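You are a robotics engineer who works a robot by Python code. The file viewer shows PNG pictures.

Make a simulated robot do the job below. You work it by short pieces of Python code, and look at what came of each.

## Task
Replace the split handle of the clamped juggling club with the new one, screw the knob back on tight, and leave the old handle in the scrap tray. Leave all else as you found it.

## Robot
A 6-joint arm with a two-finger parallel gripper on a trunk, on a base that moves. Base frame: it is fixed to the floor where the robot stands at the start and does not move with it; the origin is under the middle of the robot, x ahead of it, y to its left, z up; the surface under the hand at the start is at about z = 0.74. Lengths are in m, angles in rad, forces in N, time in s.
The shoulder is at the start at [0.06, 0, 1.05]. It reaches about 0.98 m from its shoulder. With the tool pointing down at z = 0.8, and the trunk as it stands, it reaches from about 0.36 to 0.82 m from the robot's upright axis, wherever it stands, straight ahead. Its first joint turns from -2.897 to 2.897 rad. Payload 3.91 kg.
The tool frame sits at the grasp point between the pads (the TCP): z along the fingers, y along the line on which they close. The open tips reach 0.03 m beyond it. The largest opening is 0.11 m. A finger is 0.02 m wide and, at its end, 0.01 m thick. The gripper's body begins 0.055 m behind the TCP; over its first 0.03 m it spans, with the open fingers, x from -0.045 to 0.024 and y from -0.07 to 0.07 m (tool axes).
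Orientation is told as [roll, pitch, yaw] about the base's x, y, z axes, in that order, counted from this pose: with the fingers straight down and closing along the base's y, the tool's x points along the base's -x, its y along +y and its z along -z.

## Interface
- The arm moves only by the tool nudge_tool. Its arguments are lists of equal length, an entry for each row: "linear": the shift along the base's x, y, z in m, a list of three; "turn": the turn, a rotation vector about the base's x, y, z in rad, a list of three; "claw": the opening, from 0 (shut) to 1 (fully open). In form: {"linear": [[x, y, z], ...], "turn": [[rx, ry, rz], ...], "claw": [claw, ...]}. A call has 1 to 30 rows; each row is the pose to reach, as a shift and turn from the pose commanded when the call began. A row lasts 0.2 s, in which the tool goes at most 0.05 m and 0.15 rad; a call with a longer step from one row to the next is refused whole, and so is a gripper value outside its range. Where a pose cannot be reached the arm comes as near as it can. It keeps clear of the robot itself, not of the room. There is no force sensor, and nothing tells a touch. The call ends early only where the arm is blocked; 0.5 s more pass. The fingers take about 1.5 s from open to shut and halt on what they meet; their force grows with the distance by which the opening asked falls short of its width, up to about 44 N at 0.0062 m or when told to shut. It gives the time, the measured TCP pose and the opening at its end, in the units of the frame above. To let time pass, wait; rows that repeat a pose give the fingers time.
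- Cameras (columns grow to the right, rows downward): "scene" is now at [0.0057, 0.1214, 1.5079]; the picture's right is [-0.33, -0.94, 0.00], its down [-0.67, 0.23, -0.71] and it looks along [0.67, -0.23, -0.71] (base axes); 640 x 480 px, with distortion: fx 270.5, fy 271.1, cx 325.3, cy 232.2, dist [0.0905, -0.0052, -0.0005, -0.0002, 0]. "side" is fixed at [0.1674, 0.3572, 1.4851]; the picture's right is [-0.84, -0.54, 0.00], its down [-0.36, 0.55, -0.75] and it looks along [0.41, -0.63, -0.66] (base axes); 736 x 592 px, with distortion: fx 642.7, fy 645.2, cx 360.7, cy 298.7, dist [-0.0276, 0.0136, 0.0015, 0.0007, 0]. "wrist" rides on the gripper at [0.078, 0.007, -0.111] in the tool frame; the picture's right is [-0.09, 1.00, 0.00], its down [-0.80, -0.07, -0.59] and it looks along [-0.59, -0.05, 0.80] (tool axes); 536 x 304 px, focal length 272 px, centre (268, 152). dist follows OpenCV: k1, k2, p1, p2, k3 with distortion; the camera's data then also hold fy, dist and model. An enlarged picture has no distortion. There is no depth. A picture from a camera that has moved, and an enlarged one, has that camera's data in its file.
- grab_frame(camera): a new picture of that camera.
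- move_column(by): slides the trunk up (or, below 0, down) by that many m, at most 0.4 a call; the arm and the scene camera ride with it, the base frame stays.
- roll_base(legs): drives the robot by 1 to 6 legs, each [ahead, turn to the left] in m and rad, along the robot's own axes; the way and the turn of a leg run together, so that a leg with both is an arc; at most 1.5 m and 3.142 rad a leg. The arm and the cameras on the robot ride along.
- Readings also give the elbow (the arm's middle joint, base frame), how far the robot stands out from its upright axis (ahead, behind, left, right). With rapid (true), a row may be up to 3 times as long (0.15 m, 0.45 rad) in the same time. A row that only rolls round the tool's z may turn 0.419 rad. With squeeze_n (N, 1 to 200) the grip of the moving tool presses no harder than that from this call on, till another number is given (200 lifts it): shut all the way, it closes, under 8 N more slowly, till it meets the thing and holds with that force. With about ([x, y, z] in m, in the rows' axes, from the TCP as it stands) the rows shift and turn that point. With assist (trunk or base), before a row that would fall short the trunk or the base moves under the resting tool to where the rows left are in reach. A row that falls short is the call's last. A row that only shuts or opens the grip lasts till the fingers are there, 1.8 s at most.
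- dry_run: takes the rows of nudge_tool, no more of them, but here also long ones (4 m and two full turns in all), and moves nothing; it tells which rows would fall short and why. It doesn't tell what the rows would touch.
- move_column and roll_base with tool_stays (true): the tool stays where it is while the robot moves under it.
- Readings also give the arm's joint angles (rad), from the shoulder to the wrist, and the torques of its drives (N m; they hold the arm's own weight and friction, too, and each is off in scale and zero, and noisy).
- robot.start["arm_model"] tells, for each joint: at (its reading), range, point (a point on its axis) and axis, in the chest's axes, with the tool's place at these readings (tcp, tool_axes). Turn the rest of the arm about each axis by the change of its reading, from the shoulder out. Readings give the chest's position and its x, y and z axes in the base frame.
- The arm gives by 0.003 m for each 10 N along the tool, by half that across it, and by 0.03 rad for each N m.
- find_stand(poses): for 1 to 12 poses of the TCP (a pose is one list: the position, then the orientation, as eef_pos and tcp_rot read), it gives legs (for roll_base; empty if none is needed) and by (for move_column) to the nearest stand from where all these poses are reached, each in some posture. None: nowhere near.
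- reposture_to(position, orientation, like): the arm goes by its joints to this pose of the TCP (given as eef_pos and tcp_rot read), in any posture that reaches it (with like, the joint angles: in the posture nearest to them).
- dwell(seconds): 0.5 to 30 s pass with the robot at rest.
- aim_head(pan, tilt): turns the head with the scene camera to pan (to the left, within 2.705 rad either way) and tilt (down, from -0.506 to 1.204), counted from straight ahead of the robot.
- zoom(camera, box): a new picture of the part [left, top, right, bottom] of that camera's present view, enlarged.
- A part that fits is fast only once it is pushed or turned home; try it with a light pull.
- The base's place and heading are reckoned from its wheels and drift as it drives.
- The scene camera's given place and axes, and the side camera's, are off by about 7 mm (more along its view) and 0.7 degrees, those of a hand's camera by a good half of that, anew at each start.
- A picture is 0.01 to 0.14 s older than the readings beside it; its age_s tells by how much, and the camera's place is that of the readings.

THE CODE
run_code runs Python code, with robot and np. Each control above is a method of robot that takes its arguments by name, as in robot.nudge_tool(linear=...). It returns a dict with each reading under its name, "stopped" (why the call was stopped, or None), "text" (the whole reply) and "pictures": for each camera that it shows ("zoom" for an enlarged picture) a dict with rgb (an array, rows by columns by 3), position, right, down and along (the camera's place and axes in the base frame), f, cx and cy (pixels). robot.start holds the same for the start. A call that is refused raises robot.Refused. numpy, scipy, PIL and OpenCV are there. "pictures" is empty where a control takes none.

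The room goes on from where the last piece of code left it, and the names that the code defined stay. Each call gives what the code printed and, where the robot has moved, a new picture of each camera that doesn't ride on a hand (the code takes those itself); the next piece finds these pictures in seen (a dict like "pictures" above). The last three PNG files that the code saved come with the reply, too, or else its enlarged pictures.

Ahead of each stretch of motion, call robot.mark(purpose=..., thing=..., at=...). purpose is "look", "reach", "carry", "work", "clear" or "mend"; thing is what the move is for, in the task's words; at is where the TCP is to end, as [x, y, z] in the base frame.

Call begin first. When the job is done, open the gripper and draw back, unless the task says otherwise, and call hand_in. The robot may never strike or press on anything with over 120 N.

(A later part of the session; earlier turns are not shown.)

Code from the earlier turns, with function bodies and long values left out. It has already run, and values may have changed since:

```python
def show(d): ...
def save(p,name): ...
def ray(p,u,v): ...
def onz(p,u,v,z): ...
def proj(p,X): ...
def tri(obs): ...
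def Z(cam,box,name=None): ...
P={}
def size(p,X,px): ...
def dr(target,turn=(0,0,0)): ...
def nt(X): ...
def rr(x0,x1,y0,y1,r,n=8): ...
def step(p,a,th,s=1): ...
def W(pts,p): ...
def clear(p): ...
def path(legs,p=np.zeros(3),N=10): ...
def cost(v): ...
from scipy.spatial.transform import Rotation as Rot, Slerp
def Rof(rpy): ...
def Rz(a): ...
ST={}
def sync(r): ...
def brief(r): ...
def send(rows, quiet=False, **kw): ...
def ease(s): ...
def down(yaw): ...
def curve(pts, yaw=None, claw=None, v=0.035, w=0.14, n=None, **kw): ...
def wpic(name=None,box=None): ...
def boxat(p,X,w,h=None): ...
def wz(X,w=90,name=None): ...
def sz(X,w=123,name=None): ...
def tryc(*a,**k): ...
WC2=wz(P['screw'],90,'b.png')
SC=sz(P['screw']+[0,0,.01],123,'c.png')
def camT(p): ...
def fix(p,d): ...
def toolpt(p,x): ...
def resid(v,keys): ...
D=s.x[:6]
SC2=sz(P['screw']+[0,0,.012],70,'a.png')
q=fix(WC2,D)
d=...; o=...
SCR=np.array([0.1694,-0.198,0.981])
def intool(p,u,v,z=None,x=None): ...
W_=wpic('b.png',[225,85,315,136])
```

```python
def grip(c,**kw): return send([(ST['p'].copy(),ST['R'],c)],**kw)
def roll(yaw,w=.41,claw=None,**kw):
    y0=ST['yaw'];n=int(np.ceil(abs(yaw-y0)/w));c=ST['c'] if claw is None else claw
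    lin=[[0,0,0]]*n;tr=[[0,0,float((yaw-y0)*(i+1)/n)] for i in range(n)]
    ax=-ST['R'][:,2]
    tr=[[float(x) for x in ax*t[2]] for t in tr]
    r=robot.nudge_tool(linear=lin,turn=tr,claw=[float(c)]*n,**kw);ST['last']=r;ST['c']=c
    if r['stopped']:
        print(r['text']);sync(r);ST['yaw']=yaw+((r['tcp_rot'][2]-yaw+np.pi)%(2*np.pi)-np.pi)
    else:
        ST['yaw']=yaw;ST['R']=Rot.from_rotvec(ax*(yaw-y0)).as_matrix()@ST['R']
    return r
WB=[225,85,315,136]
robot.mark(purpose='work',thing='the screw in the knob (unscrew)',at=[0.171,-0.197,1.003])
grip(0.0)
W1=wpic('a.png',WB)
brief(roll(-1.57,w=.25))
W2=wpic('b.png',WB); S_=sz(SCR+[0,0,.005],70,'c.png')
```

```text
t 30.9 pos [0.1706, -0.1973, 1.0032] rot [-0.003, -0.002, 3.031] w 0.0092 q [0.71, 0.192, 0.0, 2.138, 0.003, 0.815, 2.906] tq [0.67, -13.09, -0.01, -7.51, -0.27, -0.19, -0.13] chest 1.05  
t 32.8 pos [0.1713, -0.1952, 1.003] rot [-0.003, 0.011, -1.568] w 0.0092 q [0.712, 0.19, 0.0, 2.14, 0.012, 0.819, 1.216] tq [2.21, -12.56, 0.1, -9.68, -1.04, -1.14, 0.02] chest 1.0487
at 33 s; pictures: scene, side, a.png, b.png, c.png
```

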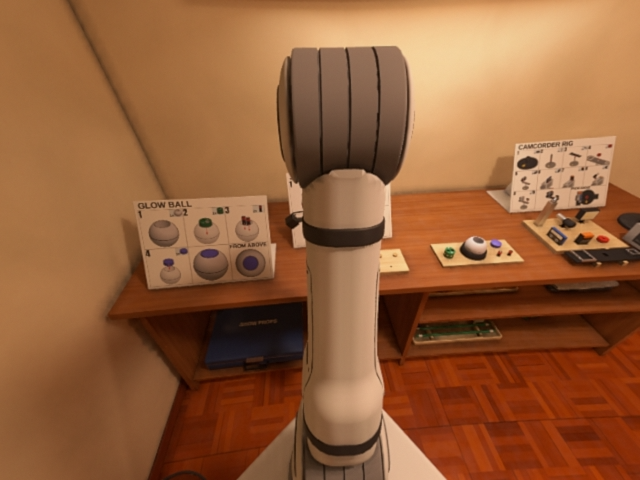

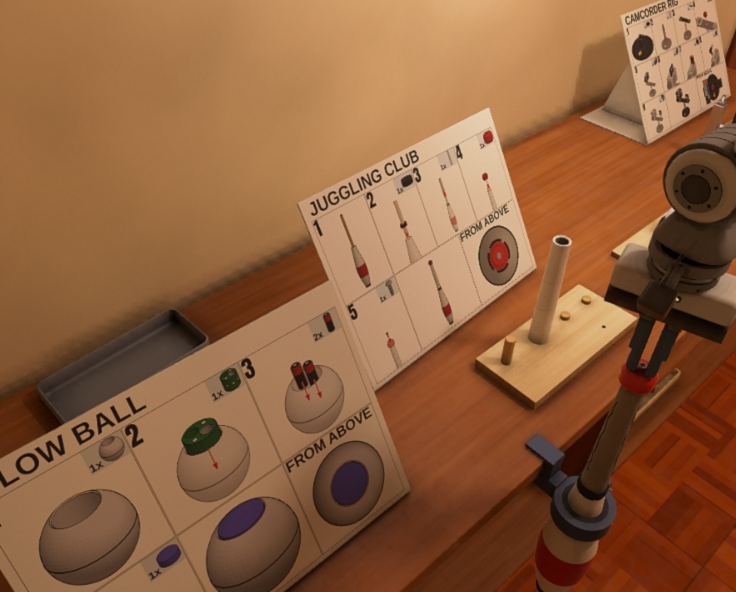

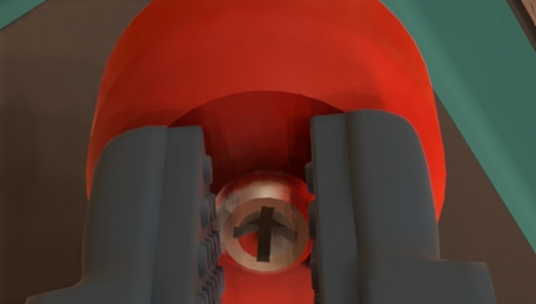

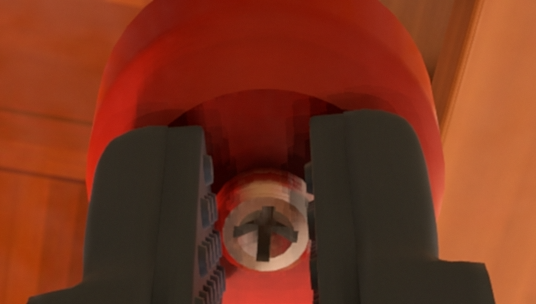

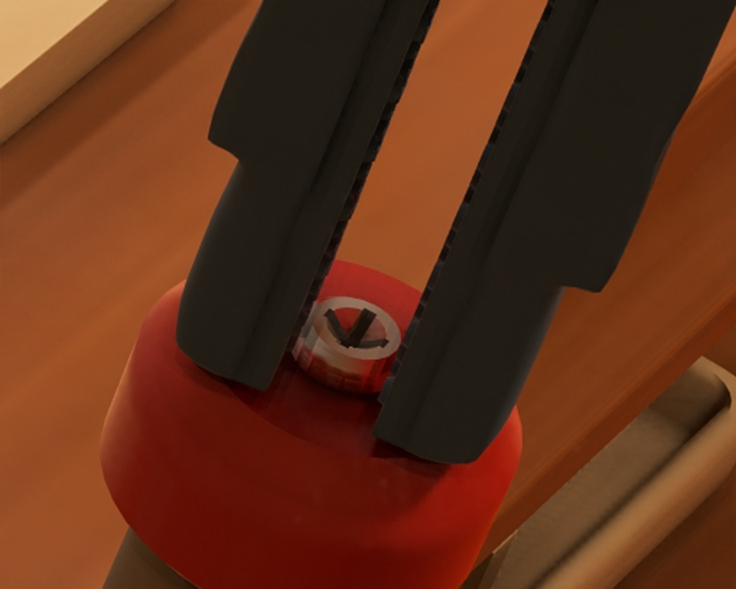

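```python
def sidez(p,u,v,y=-.198):
    o,d=ray(p,u,v);return o+d*(y-o[1])/d[1]
print(sidez(SC2,333,377),sidez(S_,355,327))
print(intool(W1,265,232,x=-.001),intool(W2,264.5,235,x=-.001))
AX=np.array([0.1717,-0.1974]); Z0=1.0028
curve([[AX[0],AX[1],Z0+.0003]],n=1)
brief(roll(1.57))
W3=wpic('a.png',WB); S_=sz(SCR+[0,0,.005],70,'b.png')
```

```text
[ 0.1694 -0.198   0.9809] [ 0.1692 -0.198   0.9812]
[-0.001  -0.0004  0.0254] [-0.001  -0.0003  0.0243]
t 33.1 pos [0.1712, -0.1951, 1.003] rot [-0.001, 0.005, -1.568] w 0.0092 q [0.71, 0.188, 0.0, 2.143, 0.009, 0.813, 1.22] tq [1.9, -12.68, -0.03, -8.21, -1.04, -0.63, -0.06] chest 1.0488  
t 35.1 pos [0.1713, -0.1986, 1.0032] rot [0.003, 0.003, 1.567] w 0.0092 q [0.71, 0.188, 0.0, 2.14, -0.005, 0.815, -1.908] tq [-1.09, -11.44, 0.07, -6.63, 0.27, 0.0, -0.04] chest 1.05
at 35 s; pictures: scene, side, a.png, b.png
```

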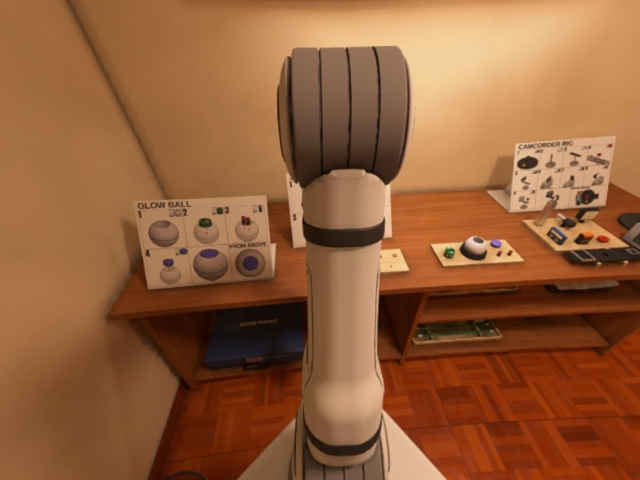

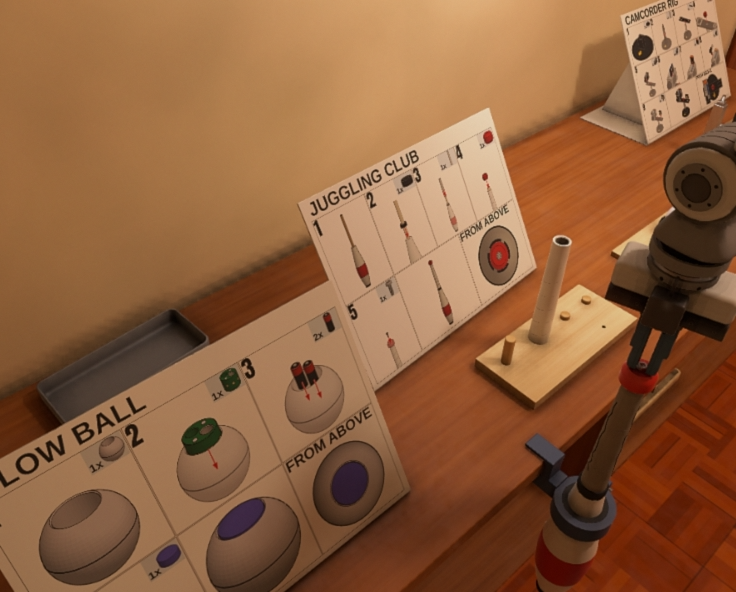

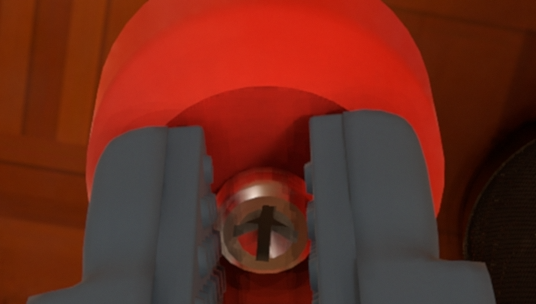

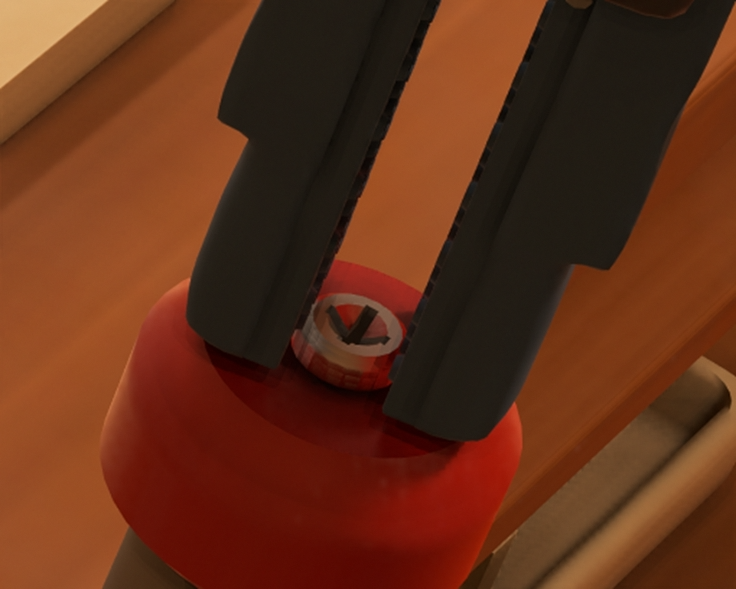

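```python
brief(roll(2.58))
AX=np.array([0.1715,-0.1968])
send([(np.r_[AX,Z0+.0008],ST['R'],.15)]*3)
Wa=wpic('a.png',WB)
brief(roll(2.58-np.pi))
Wb=wpic('b.png',WB)
brief(roll(-3.28))
Wc=wpic('c.png',WB)
```

```text
t 36.2 pos [0.1728, -0.1969, 1.0033] rot [0.002, 0.003, 2.576] w 0.0092 q [0.709, 0.188, 0.0, 2.142, -0.005, 0.81, -2.915] tq [0.1, -12.03, -0.02, -5.58, 0.04, 0.25, -0.09] chest 1.05  
t 37.1 pos [0.171, -0.1948, 1.0027] rot [0.004, 0.001, 2.579] w 0.0158 q [0.707, 0.187, 0.0, 2.143, -0.003, 0.81, -2.918] tq [-0.05, -12.26, 0.04, -7.72, -0.08, -0.04, -0.08] chest 1.0499  
t 39.2 pos [0.1703, -0.1957, 1.0037] rot [-0.004, 0.001, -0.568] w 0.0158 q [0.707, 0.188, 0.0, 2.143, -0.003, 0.812, 0.23] tq [-0.21, -13.2, 0.04, -7.26, -0.15, -0.1, -0.09] chest 1.0499  
t 41.0 pos [0.1717, -0.1972, 1.0032] rot [-0.001, -0.002, 3.004] w 0.0158 q [0.709, 0.188, 0.0, 2.14, 0.0, 0.815, 2.937] tq [-0.1, -12.97, -0.03, -7.28, -0.09, -0.14, -0.02] chest 1.0499
at 41 s; pictures: scene, side, a.png, b.png, c.png
```

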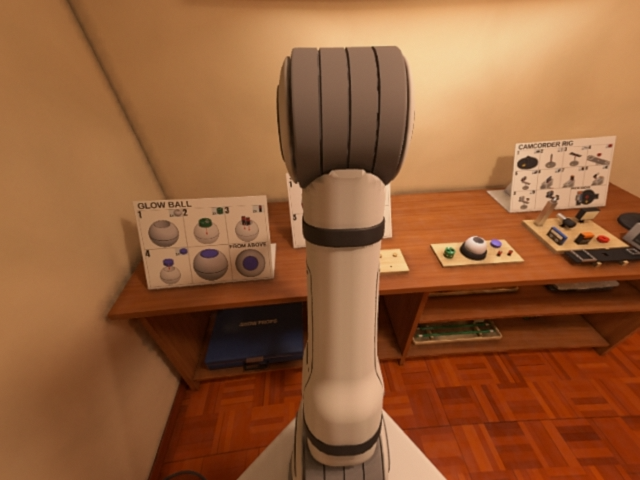

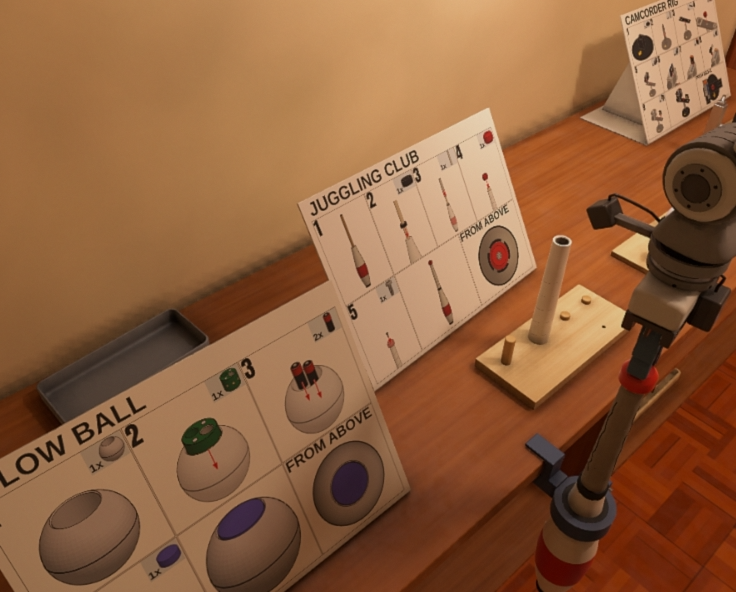

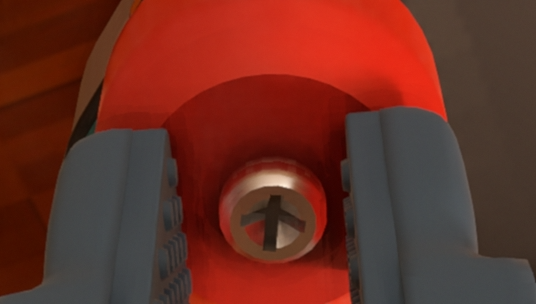

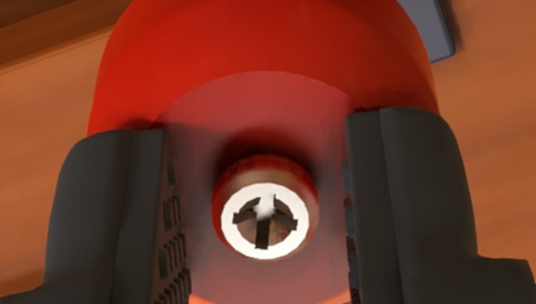

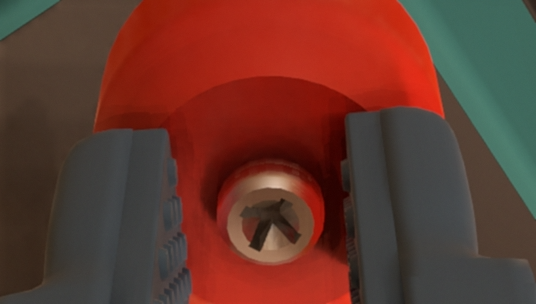

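```python
print(intool(Wa,268.7,222.3,x=0))
WB=[225,80,315,131]
def stroke_out(name,pull=.0025):
    grip(0.0,quiet=True)
    roll(2.58)
    zs=ST['p'][2]
    send([(np.r_[AX,zs+pull],ST['R'],0.0)])
    return wpic(name,WB),zs
Wp,zs=stroke_out('a.png')
S_=sz(SCR+[0,0,.005],70,'b.png')
```

```text
[0.     0.0002 0.0254]
t 45.3 pos [0.1708, -0.1971, 1.0047] rot [0.002, -0.001, 2.583] w 0.0084 q [0.709, 0.187, 0.0, 2.14, -0.002, 0.815, -2.925] tq [-1.23, -14.23, 0.06, -8.46, 0.38, -0.05, 0.0] chest 1.0498
at 45 s; pictures: scene, side, a.png, b.png
```

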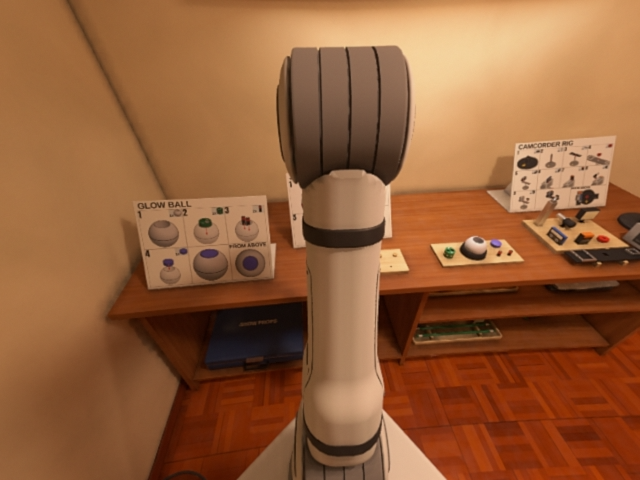

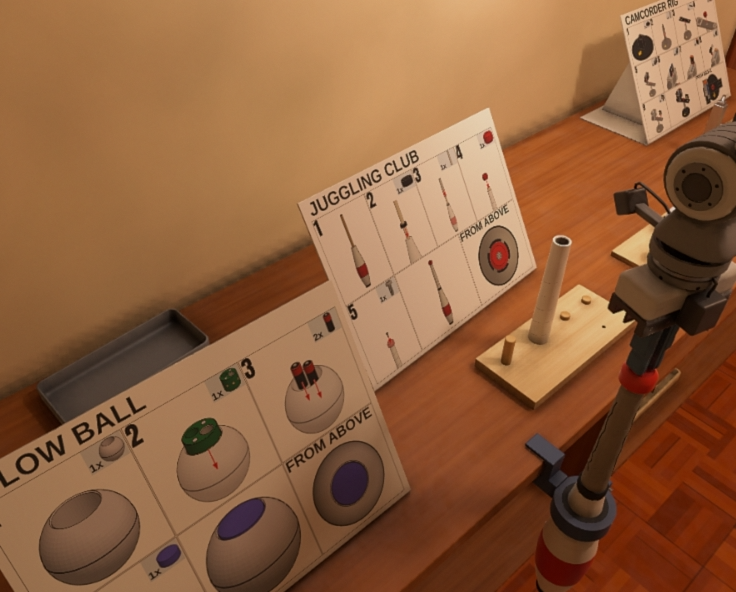

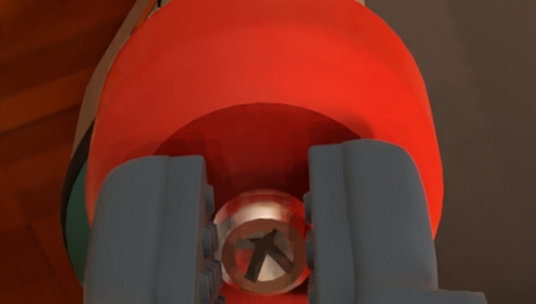

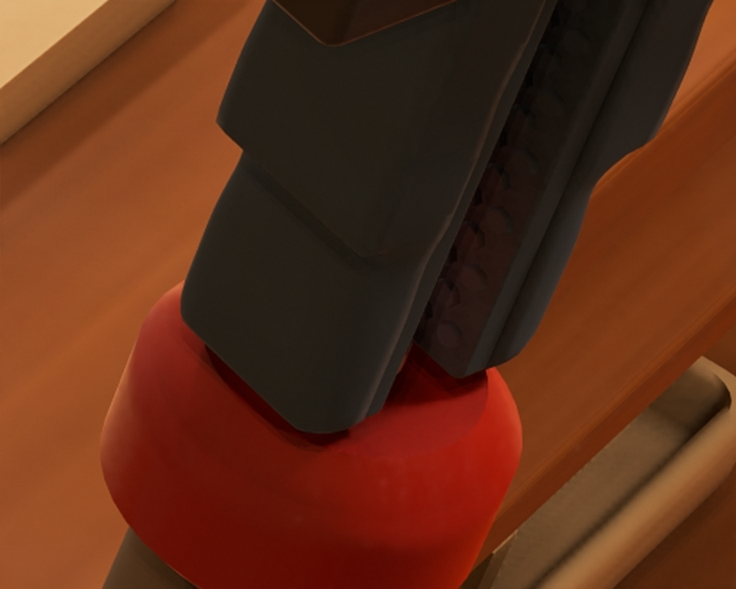

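```python
def back(z):
    send([(np.r_[AX,z],ST['R'],.15)]*2,quiet=True)
    roll(-3.28)
back(Z0+.0018)
Wq=wpic('a.png',WB)
Wp,zs=stroke_out('b.png')
```

```text
t 54.0 pos [0.1711, -0.1963, 1.0051] rot [0.003, 0.0, 2.582] w 0.0088 q [0.707, 0.182, 0.0, 2.142, -0.005, 0.815, -2.918] tq [-1.76, -15.09, 0.02, -8.12, 0.37, 0.53, -0.01] chest 1.0498
at 54 s; pictures: scene, side, a.png, b.png
```

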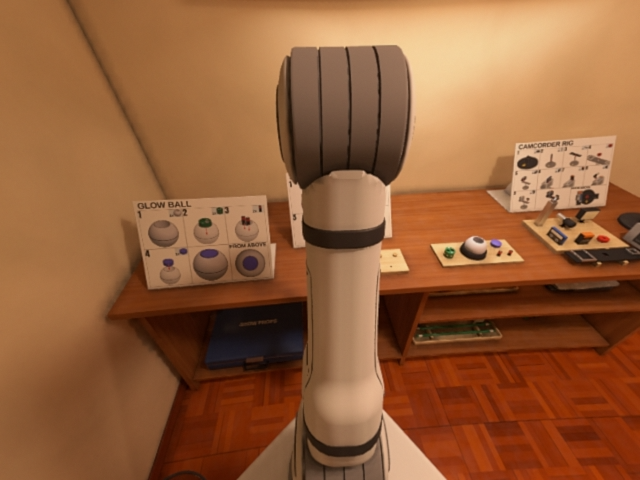

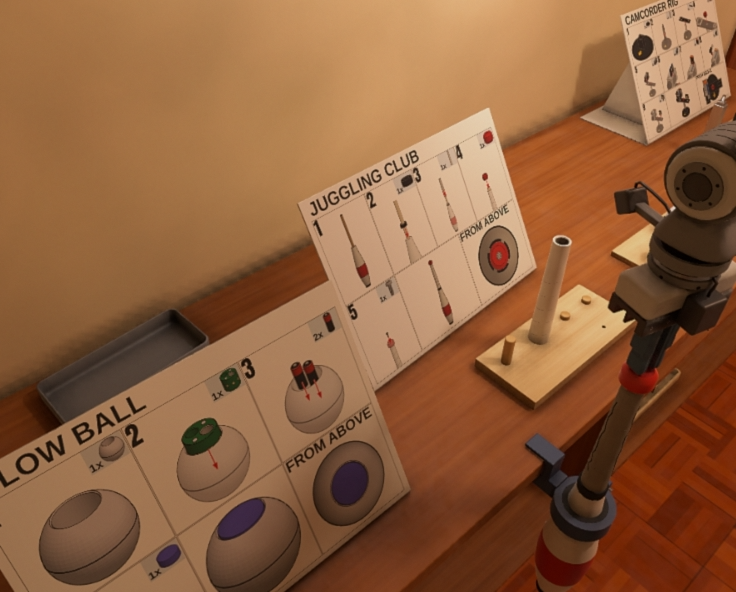

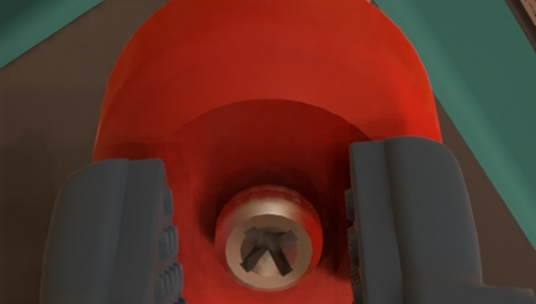

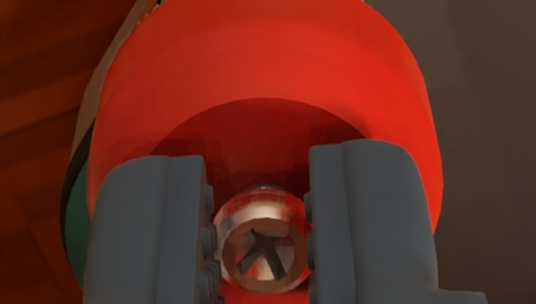

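```python
def edge(p):
    g=p['rgb'][:,250:275,0].astype(float).mean(1);g=np.convolve(g,np.ones(3)/3,'same')
    d=g[:-2]-g[2:];i=20+np.argmax(d[20:135]);w=np.maximum(d[i-2:i+3],0);return 1+i+(w*np.arange(-2,3)).sum()/w.sum()
e0=edge(Wp);print(e0)
zc=Z0+.0018;nst=3
for k in range(3):
    zc+=.00075;back(zc);nst+=1
    Wp,zs=stroke_out('abc'[k%3]+'.png');e=edge(Wp);print('stroke',nst,'edge',e,e-e0)
    de=e-e0;e0=e
    if de<-7.5 or de>-1.5 or ST['last']['stopped']: break
```

```text
97.33966376089664
t 62.8 pos [0.1703, -0.1968, 1.0059] rot [0.004, 0.001, 2.582] w 0.0092 q [0.709, 0.182, 0.0, 2.14, -0.005, 0.819, -2.918] tq [0.08, -14.06, 0.02, -8.17, 0.03, 0.04, -0.03] chest 1.0498  
stroke 4 edge 90.78615009151922 -6.553513669377423
t 71.4 pos [0.1705, -0.1972, 1.0081] rot [0.002, -0.004, 2.583] w 0.0088 q [0.709, 0.182, 0.0, 2.138, -0.002, 0.826, -2.923] tq [-1.57, -14.19, 0.07, -8.14, 0.42, 0.05, -0.09] chest 1.0498  
stroke 5 edge 83.00580301129234 -7.780347080226875
at 71 s; pictures: scene, side, a.png, b.png
```

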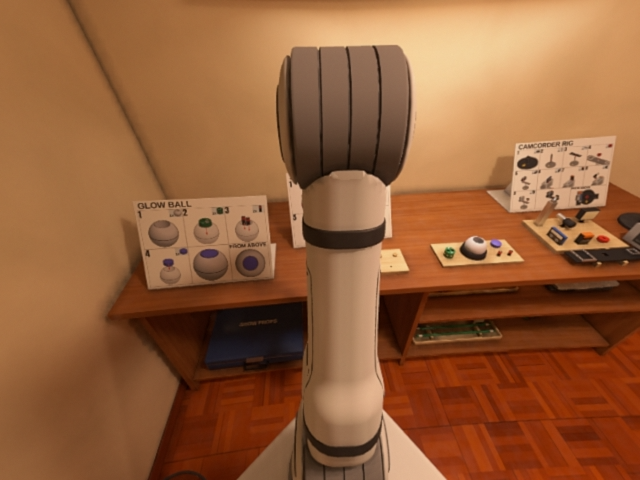

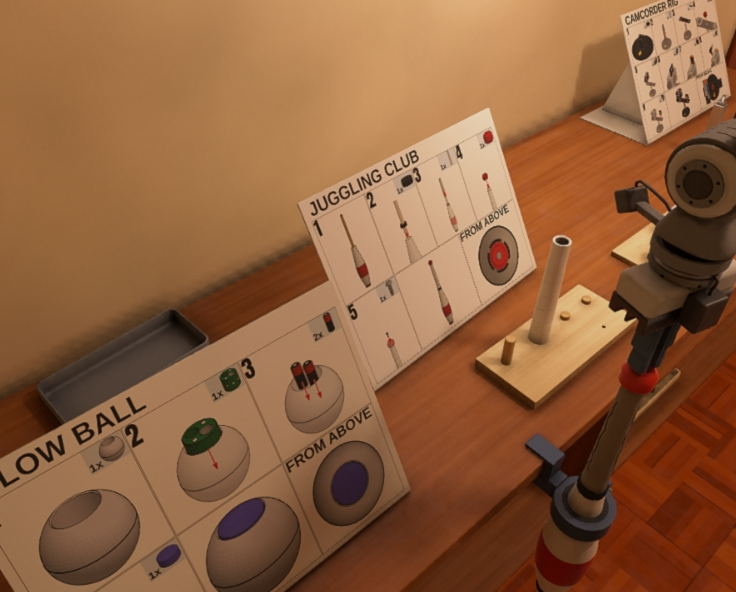

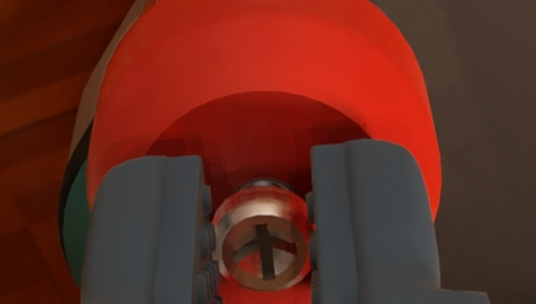

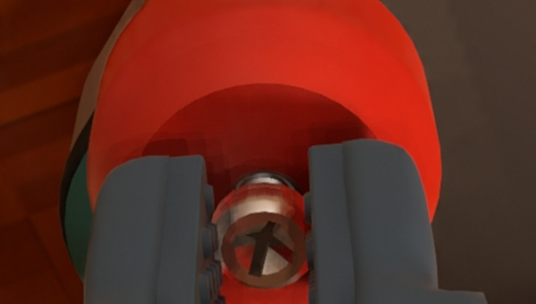

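```python
def stroke_out(name,pull=.002):
    grip(0.0,quiet=True)
    roll(2.58)
    a=wpic(None,WB)
    zs=ST['p'][2]
    send([(np.r_[AX,zs+pull+.0007],ST['R'],0.0)])
    b=wpic(name,WB)
    return a,b
for k in range(3):
    zc+=.0003 if k==0 else .0007;back(zc);nst+=1
    a,b=stroke_out('abc'[k%3]+'.png');de=edge(b)-edge(a);print('stroke',nst,'edge',edge(a),edge(b),de)
    if de<-7 or ST['last']['stopped']: break
```

```text
t 80.3 pos [0.1707, -0.1968, 1.0097] rot [0.005, -0.002, 2.583] w 0.0093 q [0.709, 0.18, 0.0, 2.135, -0.003, 0.831, -2.922] tq [-0.05, -12.73, -0.03, -7.87, -0.07, 0.0, -0.01] chest 1.0499  
stroke 6 edge 93.14814353351608 84.15187557182068 -8.996267961695395
at 80 s; pictures: scene, side, a.png
```

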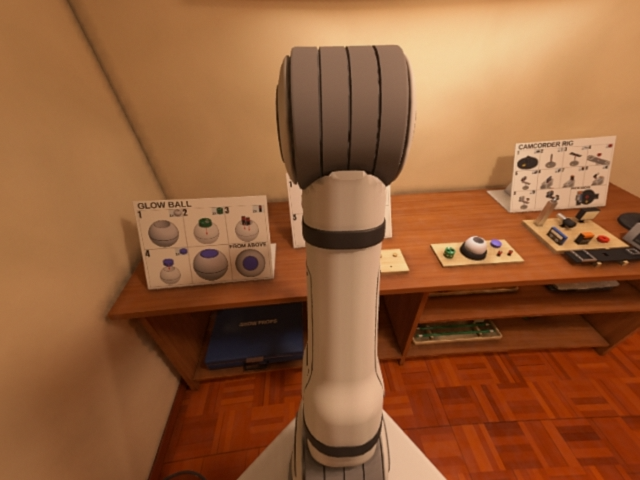

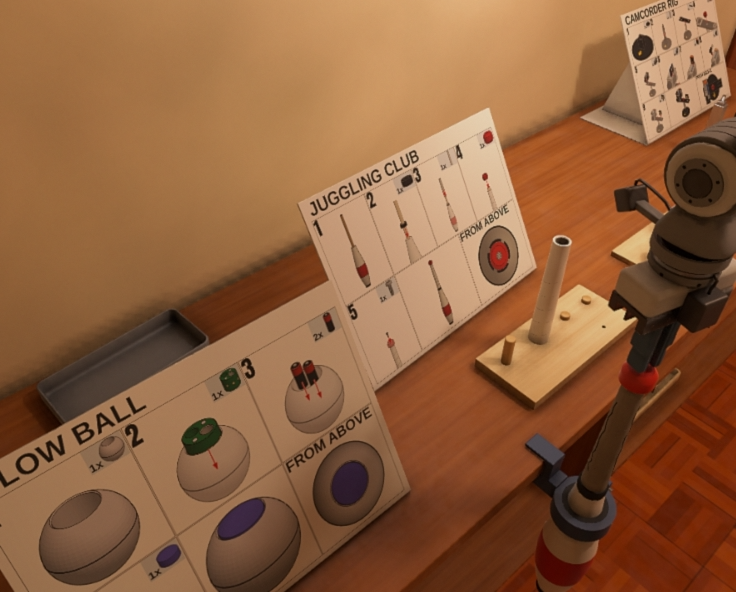

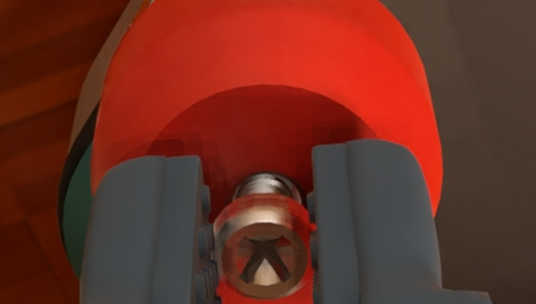

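```python
ZFREE=ST['p'][2]; print('z now',ZFREE)
robot.mark(purpose='carry',thing='the screw, to the hole in the board',at=[0.247,-0.4826,0.80])
curve([[AX[0],AX[1],1.045]],v=.015)
W_=wpic('a.png',[215,60,335,128]); Ws=wpic(None,WB); S_=sz(SCR+[0,0,.02],90,'b.png'); Sg=Z('side',[560,90,736,400],'c.png')
```

```text
z now 1.0090999999999999
t 81.3 pos [0.1691, -0.196, 1.045] rot [0.005, -0.002, 2.583] w 0.0093 q [0.709, 0.126, 0.0, 2.091, -0.003, 0.929, -2.922] tq [-0.16, -11.59, 0.06, -8.44, -0.06, -0.02, -0.03] chest 1.0499
at 81 s; pictures: scene, side, a.png, b.png, c.png
```

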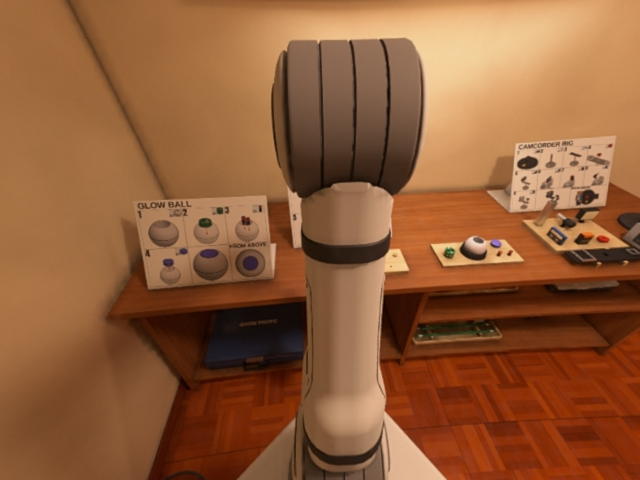

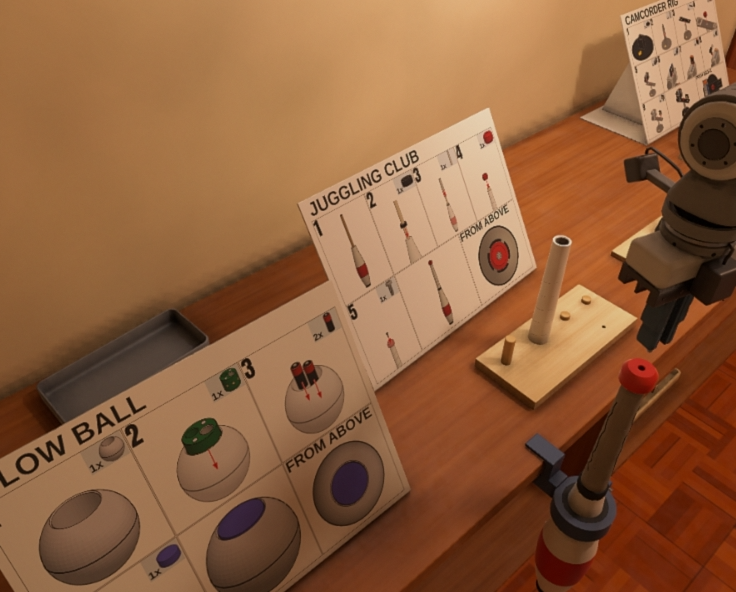

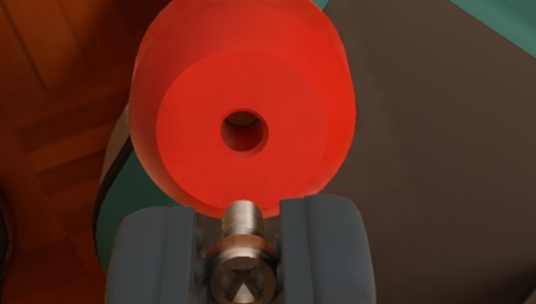

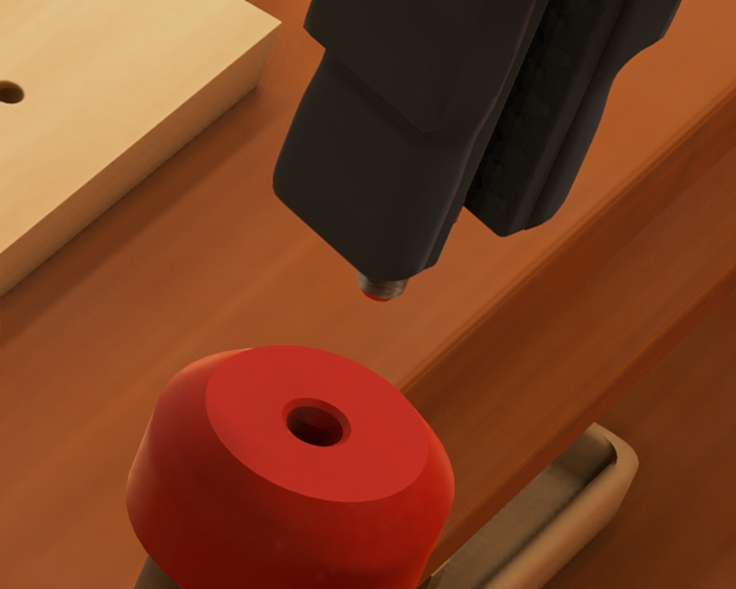

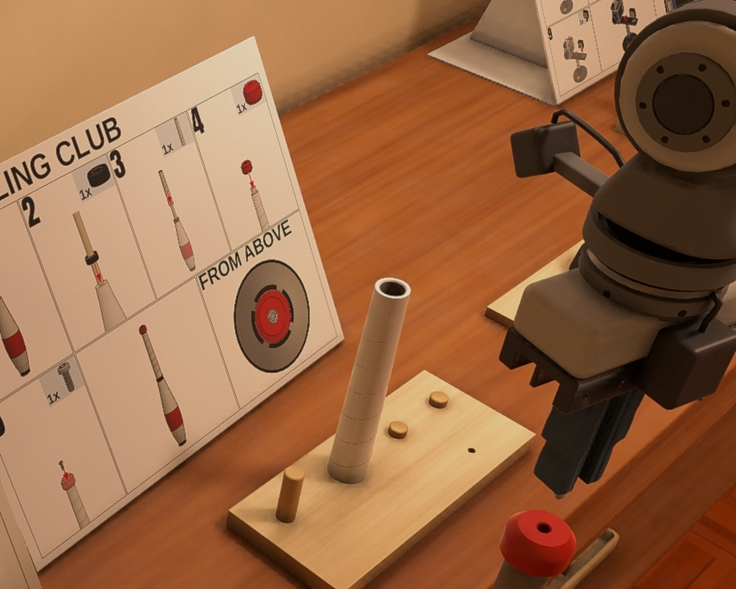

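```python
print('tip',sidez(S_,381,287),'hole',sidez(S_,315,421))
print('wrist: tip',intool(W_,242,216,x=0),'hole',intool(W_,245,130,x=0), 'head',intool(Ws,265,260,x=0))
def gpts(w):
    out=[]
    def box(x0,x1,y0,y1,z0,z1):
        g=lambda a,b:np.linspace(a,b,max(2,int((b-a)/.012)+1))
        out.append(np.array(np.meshgrid(g(x0,x1),g(y0,y1),g(z0,z1))).reshape(3,-1).T)
    box(-.012,.012,w/2,w/2+.02,-.055,.03);box(-.012,.012,-w/2-.02,-w/2,-.055,.03)
    box(-.026,.026,-.072,.072,-.11,-.055);box(-.06,-.02,-.035,.035,-.12,-.055);box(.03,.11,-.02,.035,-.16,-.095);box(-.045,.045,-.045,.045,-.26,-.11)
    return np.vstack(out)
CYL={'new':(0.328,-0.403,.016,.952),'club':(0.171,-0.197,.021,.975),'peg':(0.35,-0.33,.009,.805)}
def gclear(p,R,w=.02,skip=()):
    Q=gpts(w)@R.T+p;res={}
    for k,(x,y,r,zt) in CYL.items():
        if k in skip: continue
        dr_=np.hypot(Q[:,0]-x,Q[:,1]-y)-r;dz=Q[:,2]-zt
        res[k]=np.where((dr_>0)|(dz>0),np.hypot(np.maximum(dr_,0),np.maximum(dz,0)),np.maximum(dr_,dz)).min()
    return res
def preview(pts,yaw,w=.02,**k):
    global send
    keep=send;rows=[];y0=ST['yaw']
    def fake(r_,**kw): rows.extend(r_);return {'stopped':None}
    send=fake
    try: curve(pts,yaw=yaw,**k)
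    finally: send=keep;ST['yaw']=y0
    cs=[gclear(p,R,w) for p,R,c in rows]
    print(len(rows),{k:(round(min(c[k] for c in cs),4),int(np.argmin([c[k] for c in cs]))) for k in cs[0]})
    return rows
pts=[[0.18,-0.40,1.06],[0.215,-0.49,0.97],[0.247,-0.4826,0.825]]
preview(pts,1.1);
curve(pts,yaw=1.1)
HOLE=np.array([0.247,-0.4826,0.763])
W_=wpic('a.png',[215,65,325,127]); S_=sz(P['hole']+[0,0,.012],70,'b.png'); Wf=wpic('c.png')
```

```text
tip [ 0.1682 -0.198   1.003 ] hole [ 0.1692 -0.198   0.9771]
wrist: tip [ 0.     -0.0007  0.043 ] hole [ 0.     -0.0002  0.0724] head [ 0.     -0.0005  0.0242]
16 {'new': (np.float64(0.0316), 14), 'club': (np.float64(0.041), 0), 'peg': (np.float64(0.1362), 15)}
t 84.8 pos [0.2478, -0.4828, 0.8246] rot [-0.002, 0.005, 1.103] w 0.0093 q [1.11, 0.902, 0.0, 1.466, -0.003, 0.771, -1.845] tq [-0.43, -24.66, 0.02, -6.89, 0.0, -0.14, -0.09] chest 1.05
at 85 s; pictures: scene, side, a.png, b.png, c.png
```

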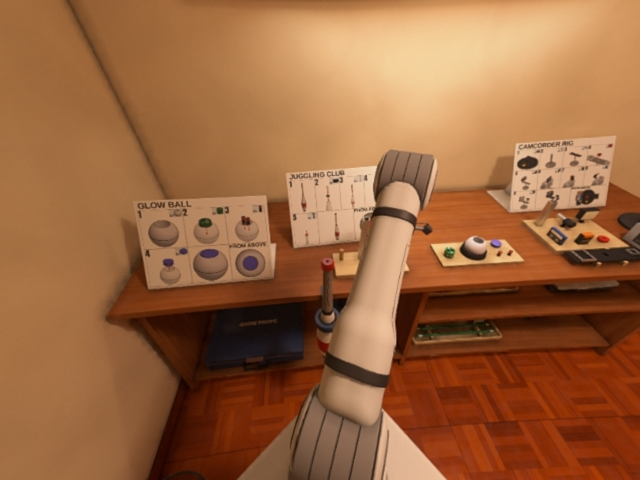

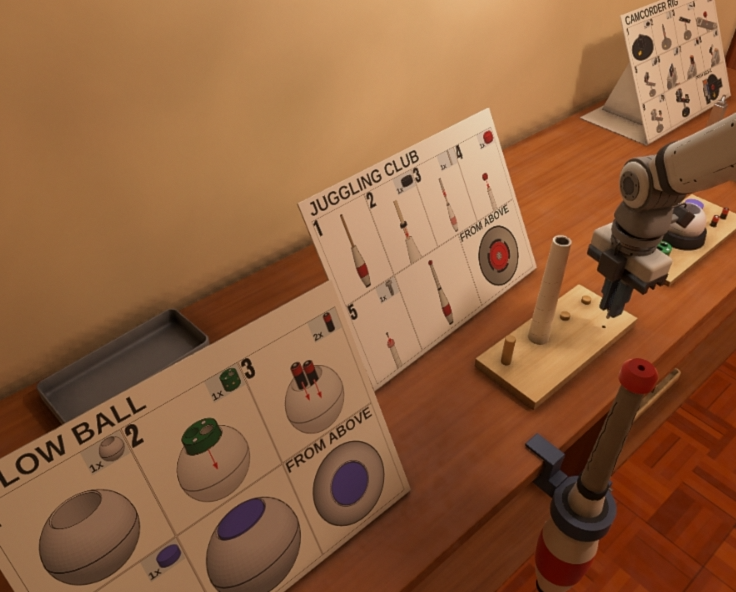

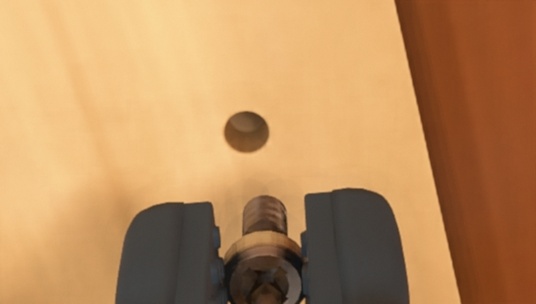

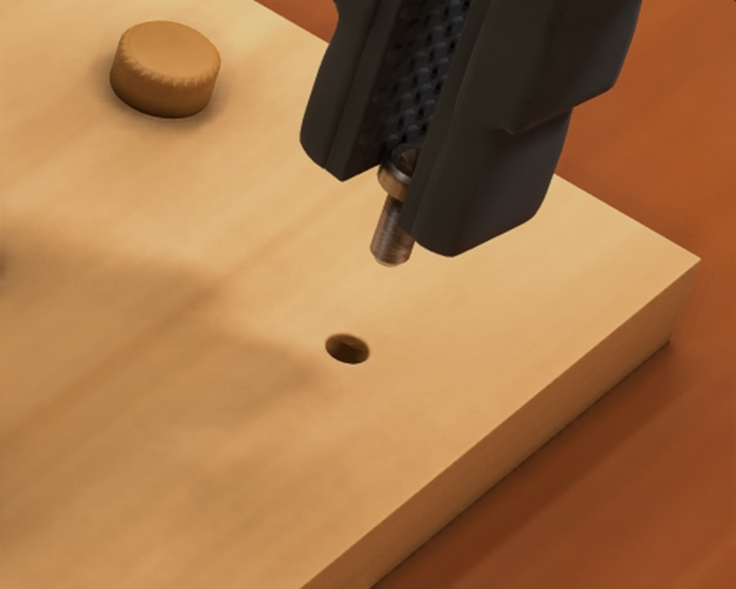

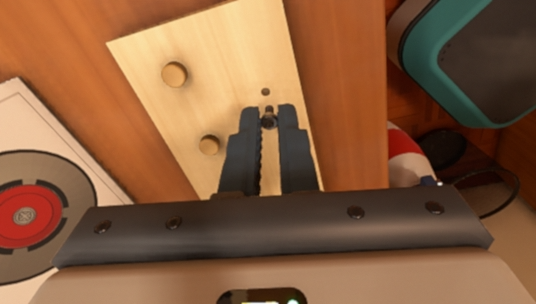

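```python
def rel(oa,ob):
    A,ea=tri(oa);B,eb=tri(ob);print('A',A,np.round(ea,4),'B',B,np.round(eb,4),'B-A',B-A);return B-A
Wd=fix(W_,D)
d=rel([(Wd,265,215),(S_,390,255)],[(Wd,247,131.5),(S_,347,349)])
a=intool(W_,265,215,z=.044);b=intool(W_,247,131.5,z=.044-d[2]);print(a,b,W_['tR']@(b-a))
```

```text
A [ 0.2458 -0.486   0.7868] [0.0018 0.0018] B [ 0.2474 -0.4882  0.7642] [0.0018 0.0018] B-A [ 0.0016 -0.0022 -0.0226]
[-0.0016 -0.0004  0.044 ] [ 0.0001 -0.0028  0.0666] [ 0.0014 -0.0027 -0.0226]
at 85 s; pictures: none, as the robot has not moved
```

```python
curve([ST['p']+[.0015,-.0024,-.0185]],v=.01)
W_=wpic('a.png',WB); S_=sz(P['hole']+[0,0,.012],70,'b.png')
```

```text
t 85.8 pos [0.2478, -0.4847, 0.8074] rot [-0.002, 0.003, 1.105] w 0.0093 q [1.114, 0.937, 0.0, 1.452, -0.003, 0.749, -1.848] tq [-0.22, -25.21, -0.06, -7.43, -0.07, -0.04, -0.02] chest 1.0499
at 86 s; pictures: scene, side, a.png, b.png
```

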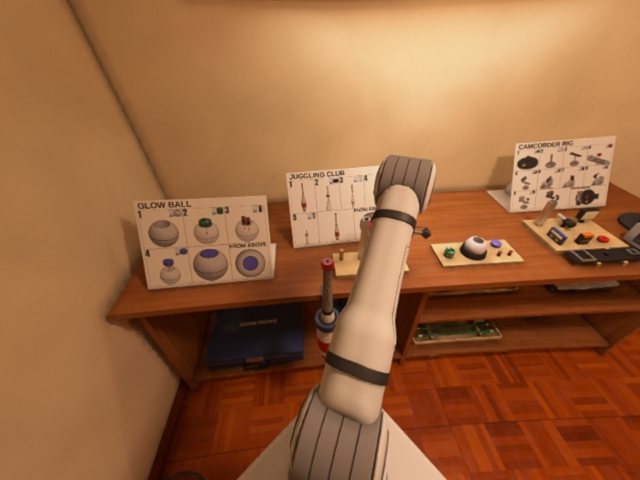

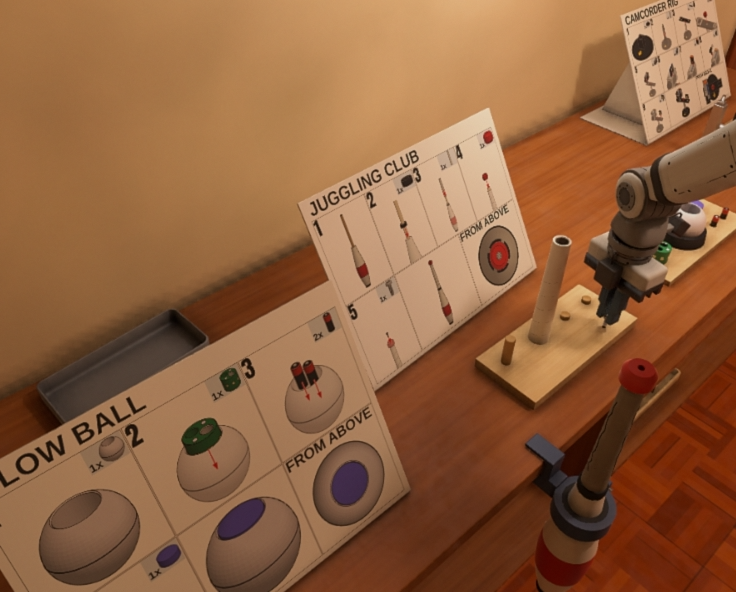

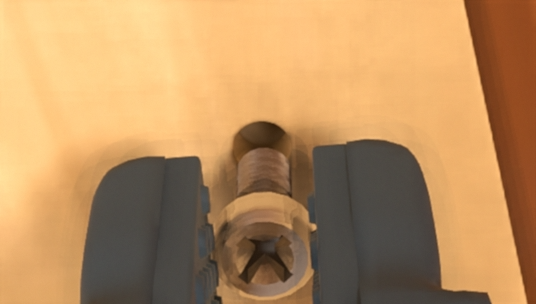

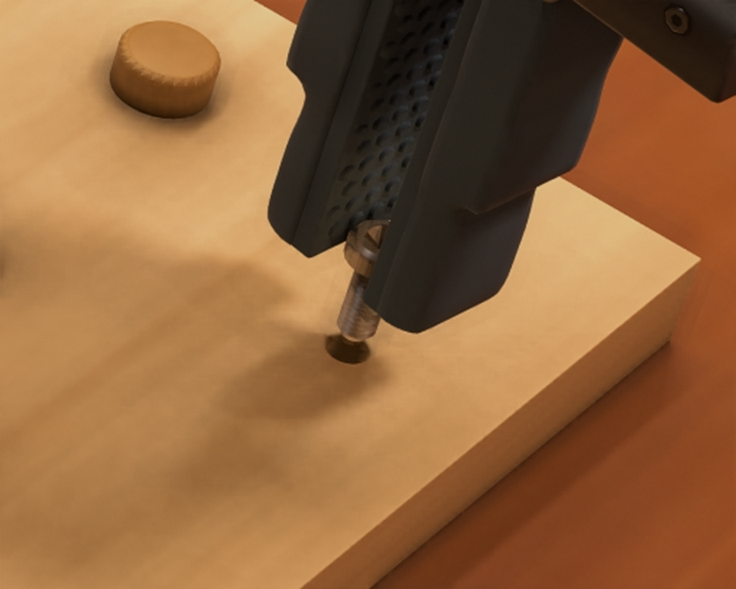

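```python
d=rel([(fix(W_,D),263,171),(S_,356,330)],[(fix(W_,D),261,146),(S_,347,349)])
curve([ST['p']+[d[0],d[1],-.013]],v=.005)
print(ST['p'])
W_=wpic('a.png',WB); S_=sz(P['hole']+[0,0,.012],70,'b.png')
```

```text
A [ 0.246  -0.4874  0.7688] [0.0008 0.0008] B [ 0.2462 -0.4879  0.7641] [0.0006 0.0006] B-A [ 0.0002 -0.0005 -0.0047]
t 86.8 pos [0.2484, -0.4849, 0.7952] rot [-0.002, 0.005, 1.105] w 0.0093 q [1.112, 0.96, 0.0, 1.443, -0.003, 0.737, -1.847] tq [-0.61, -22.97, 0.09, -6.98, -0.1, -0.31, -0.03] chest 1.05  
[ 0.2487 -0.4855  0.7935]
at 87 s; pictures: scene, side, a.png, b.png
```

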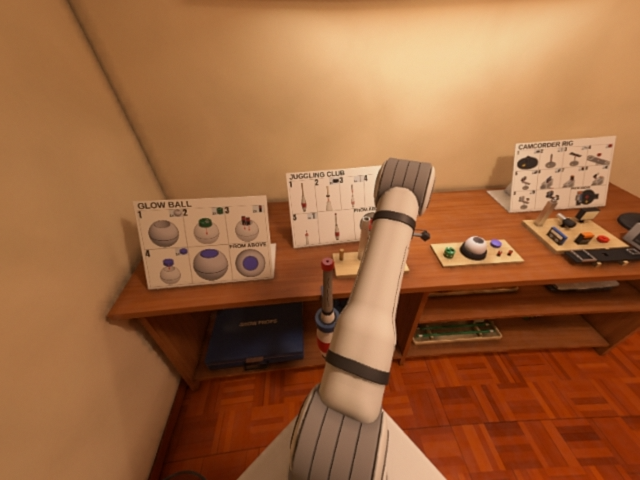

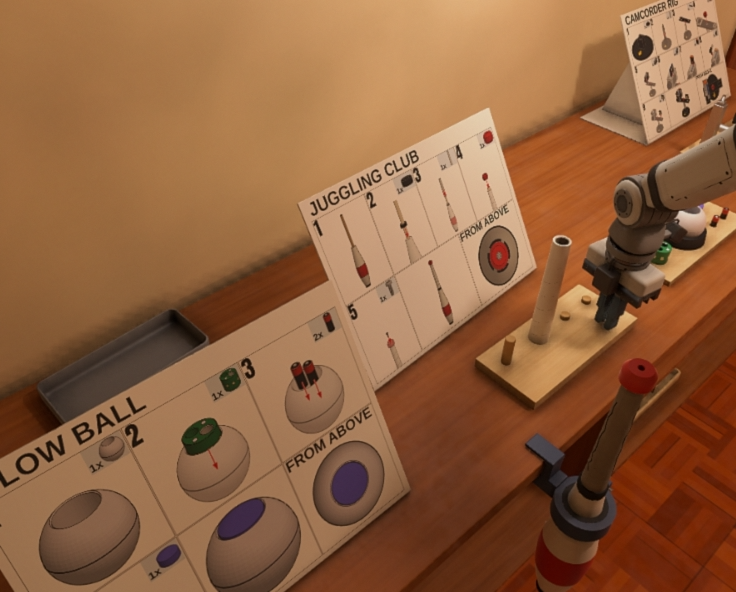

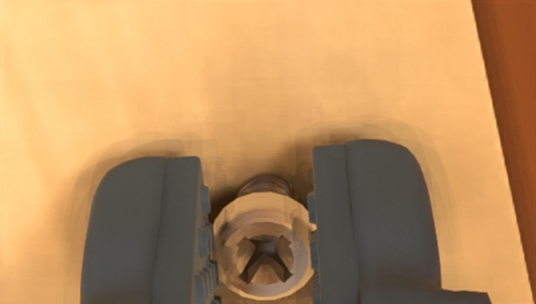

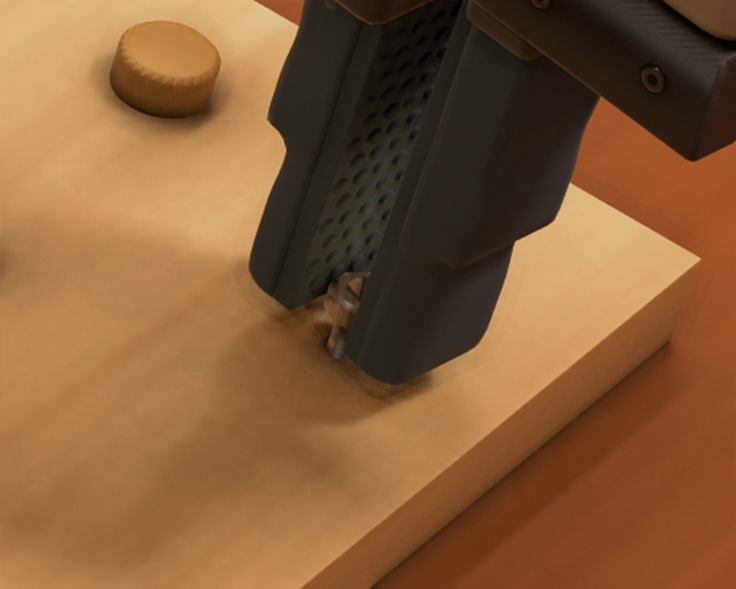

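```python
PH=ST['p'].copy()+[0,0,.001]
robot.mark(purpose='clear',thing='the screw in the board',at=[0.2487,-0.4855,0.825])
send([(PH,ST['R'],.16)]*3,quiet=True)
Wrel=wpic('a.png',WB)
curve([PH+[0,0,.03]],v=.02)
Whov=wpic(None,[215,65,325,127]); Sscrew=sz(P['hole']+[0,0,.012],70,'b.png')
Cc=Z('scene',[270,245,390,335],'c.png')
```

```text
t 88.4 pos [0.2488, -0.4849, 0.8236] rot [-0.002, 0.005, 1.105] w 0.0174 q [1.112, 0.909, 0.0, 1.454, -0.003, 0.777, -1.847] tq [0.06, -24.54, 0.18, -7.59, -0.08, 0.04, -0.08] chest 1.0499
at 88 s; pictures: scene, side, a.png, b.png, c.png
```

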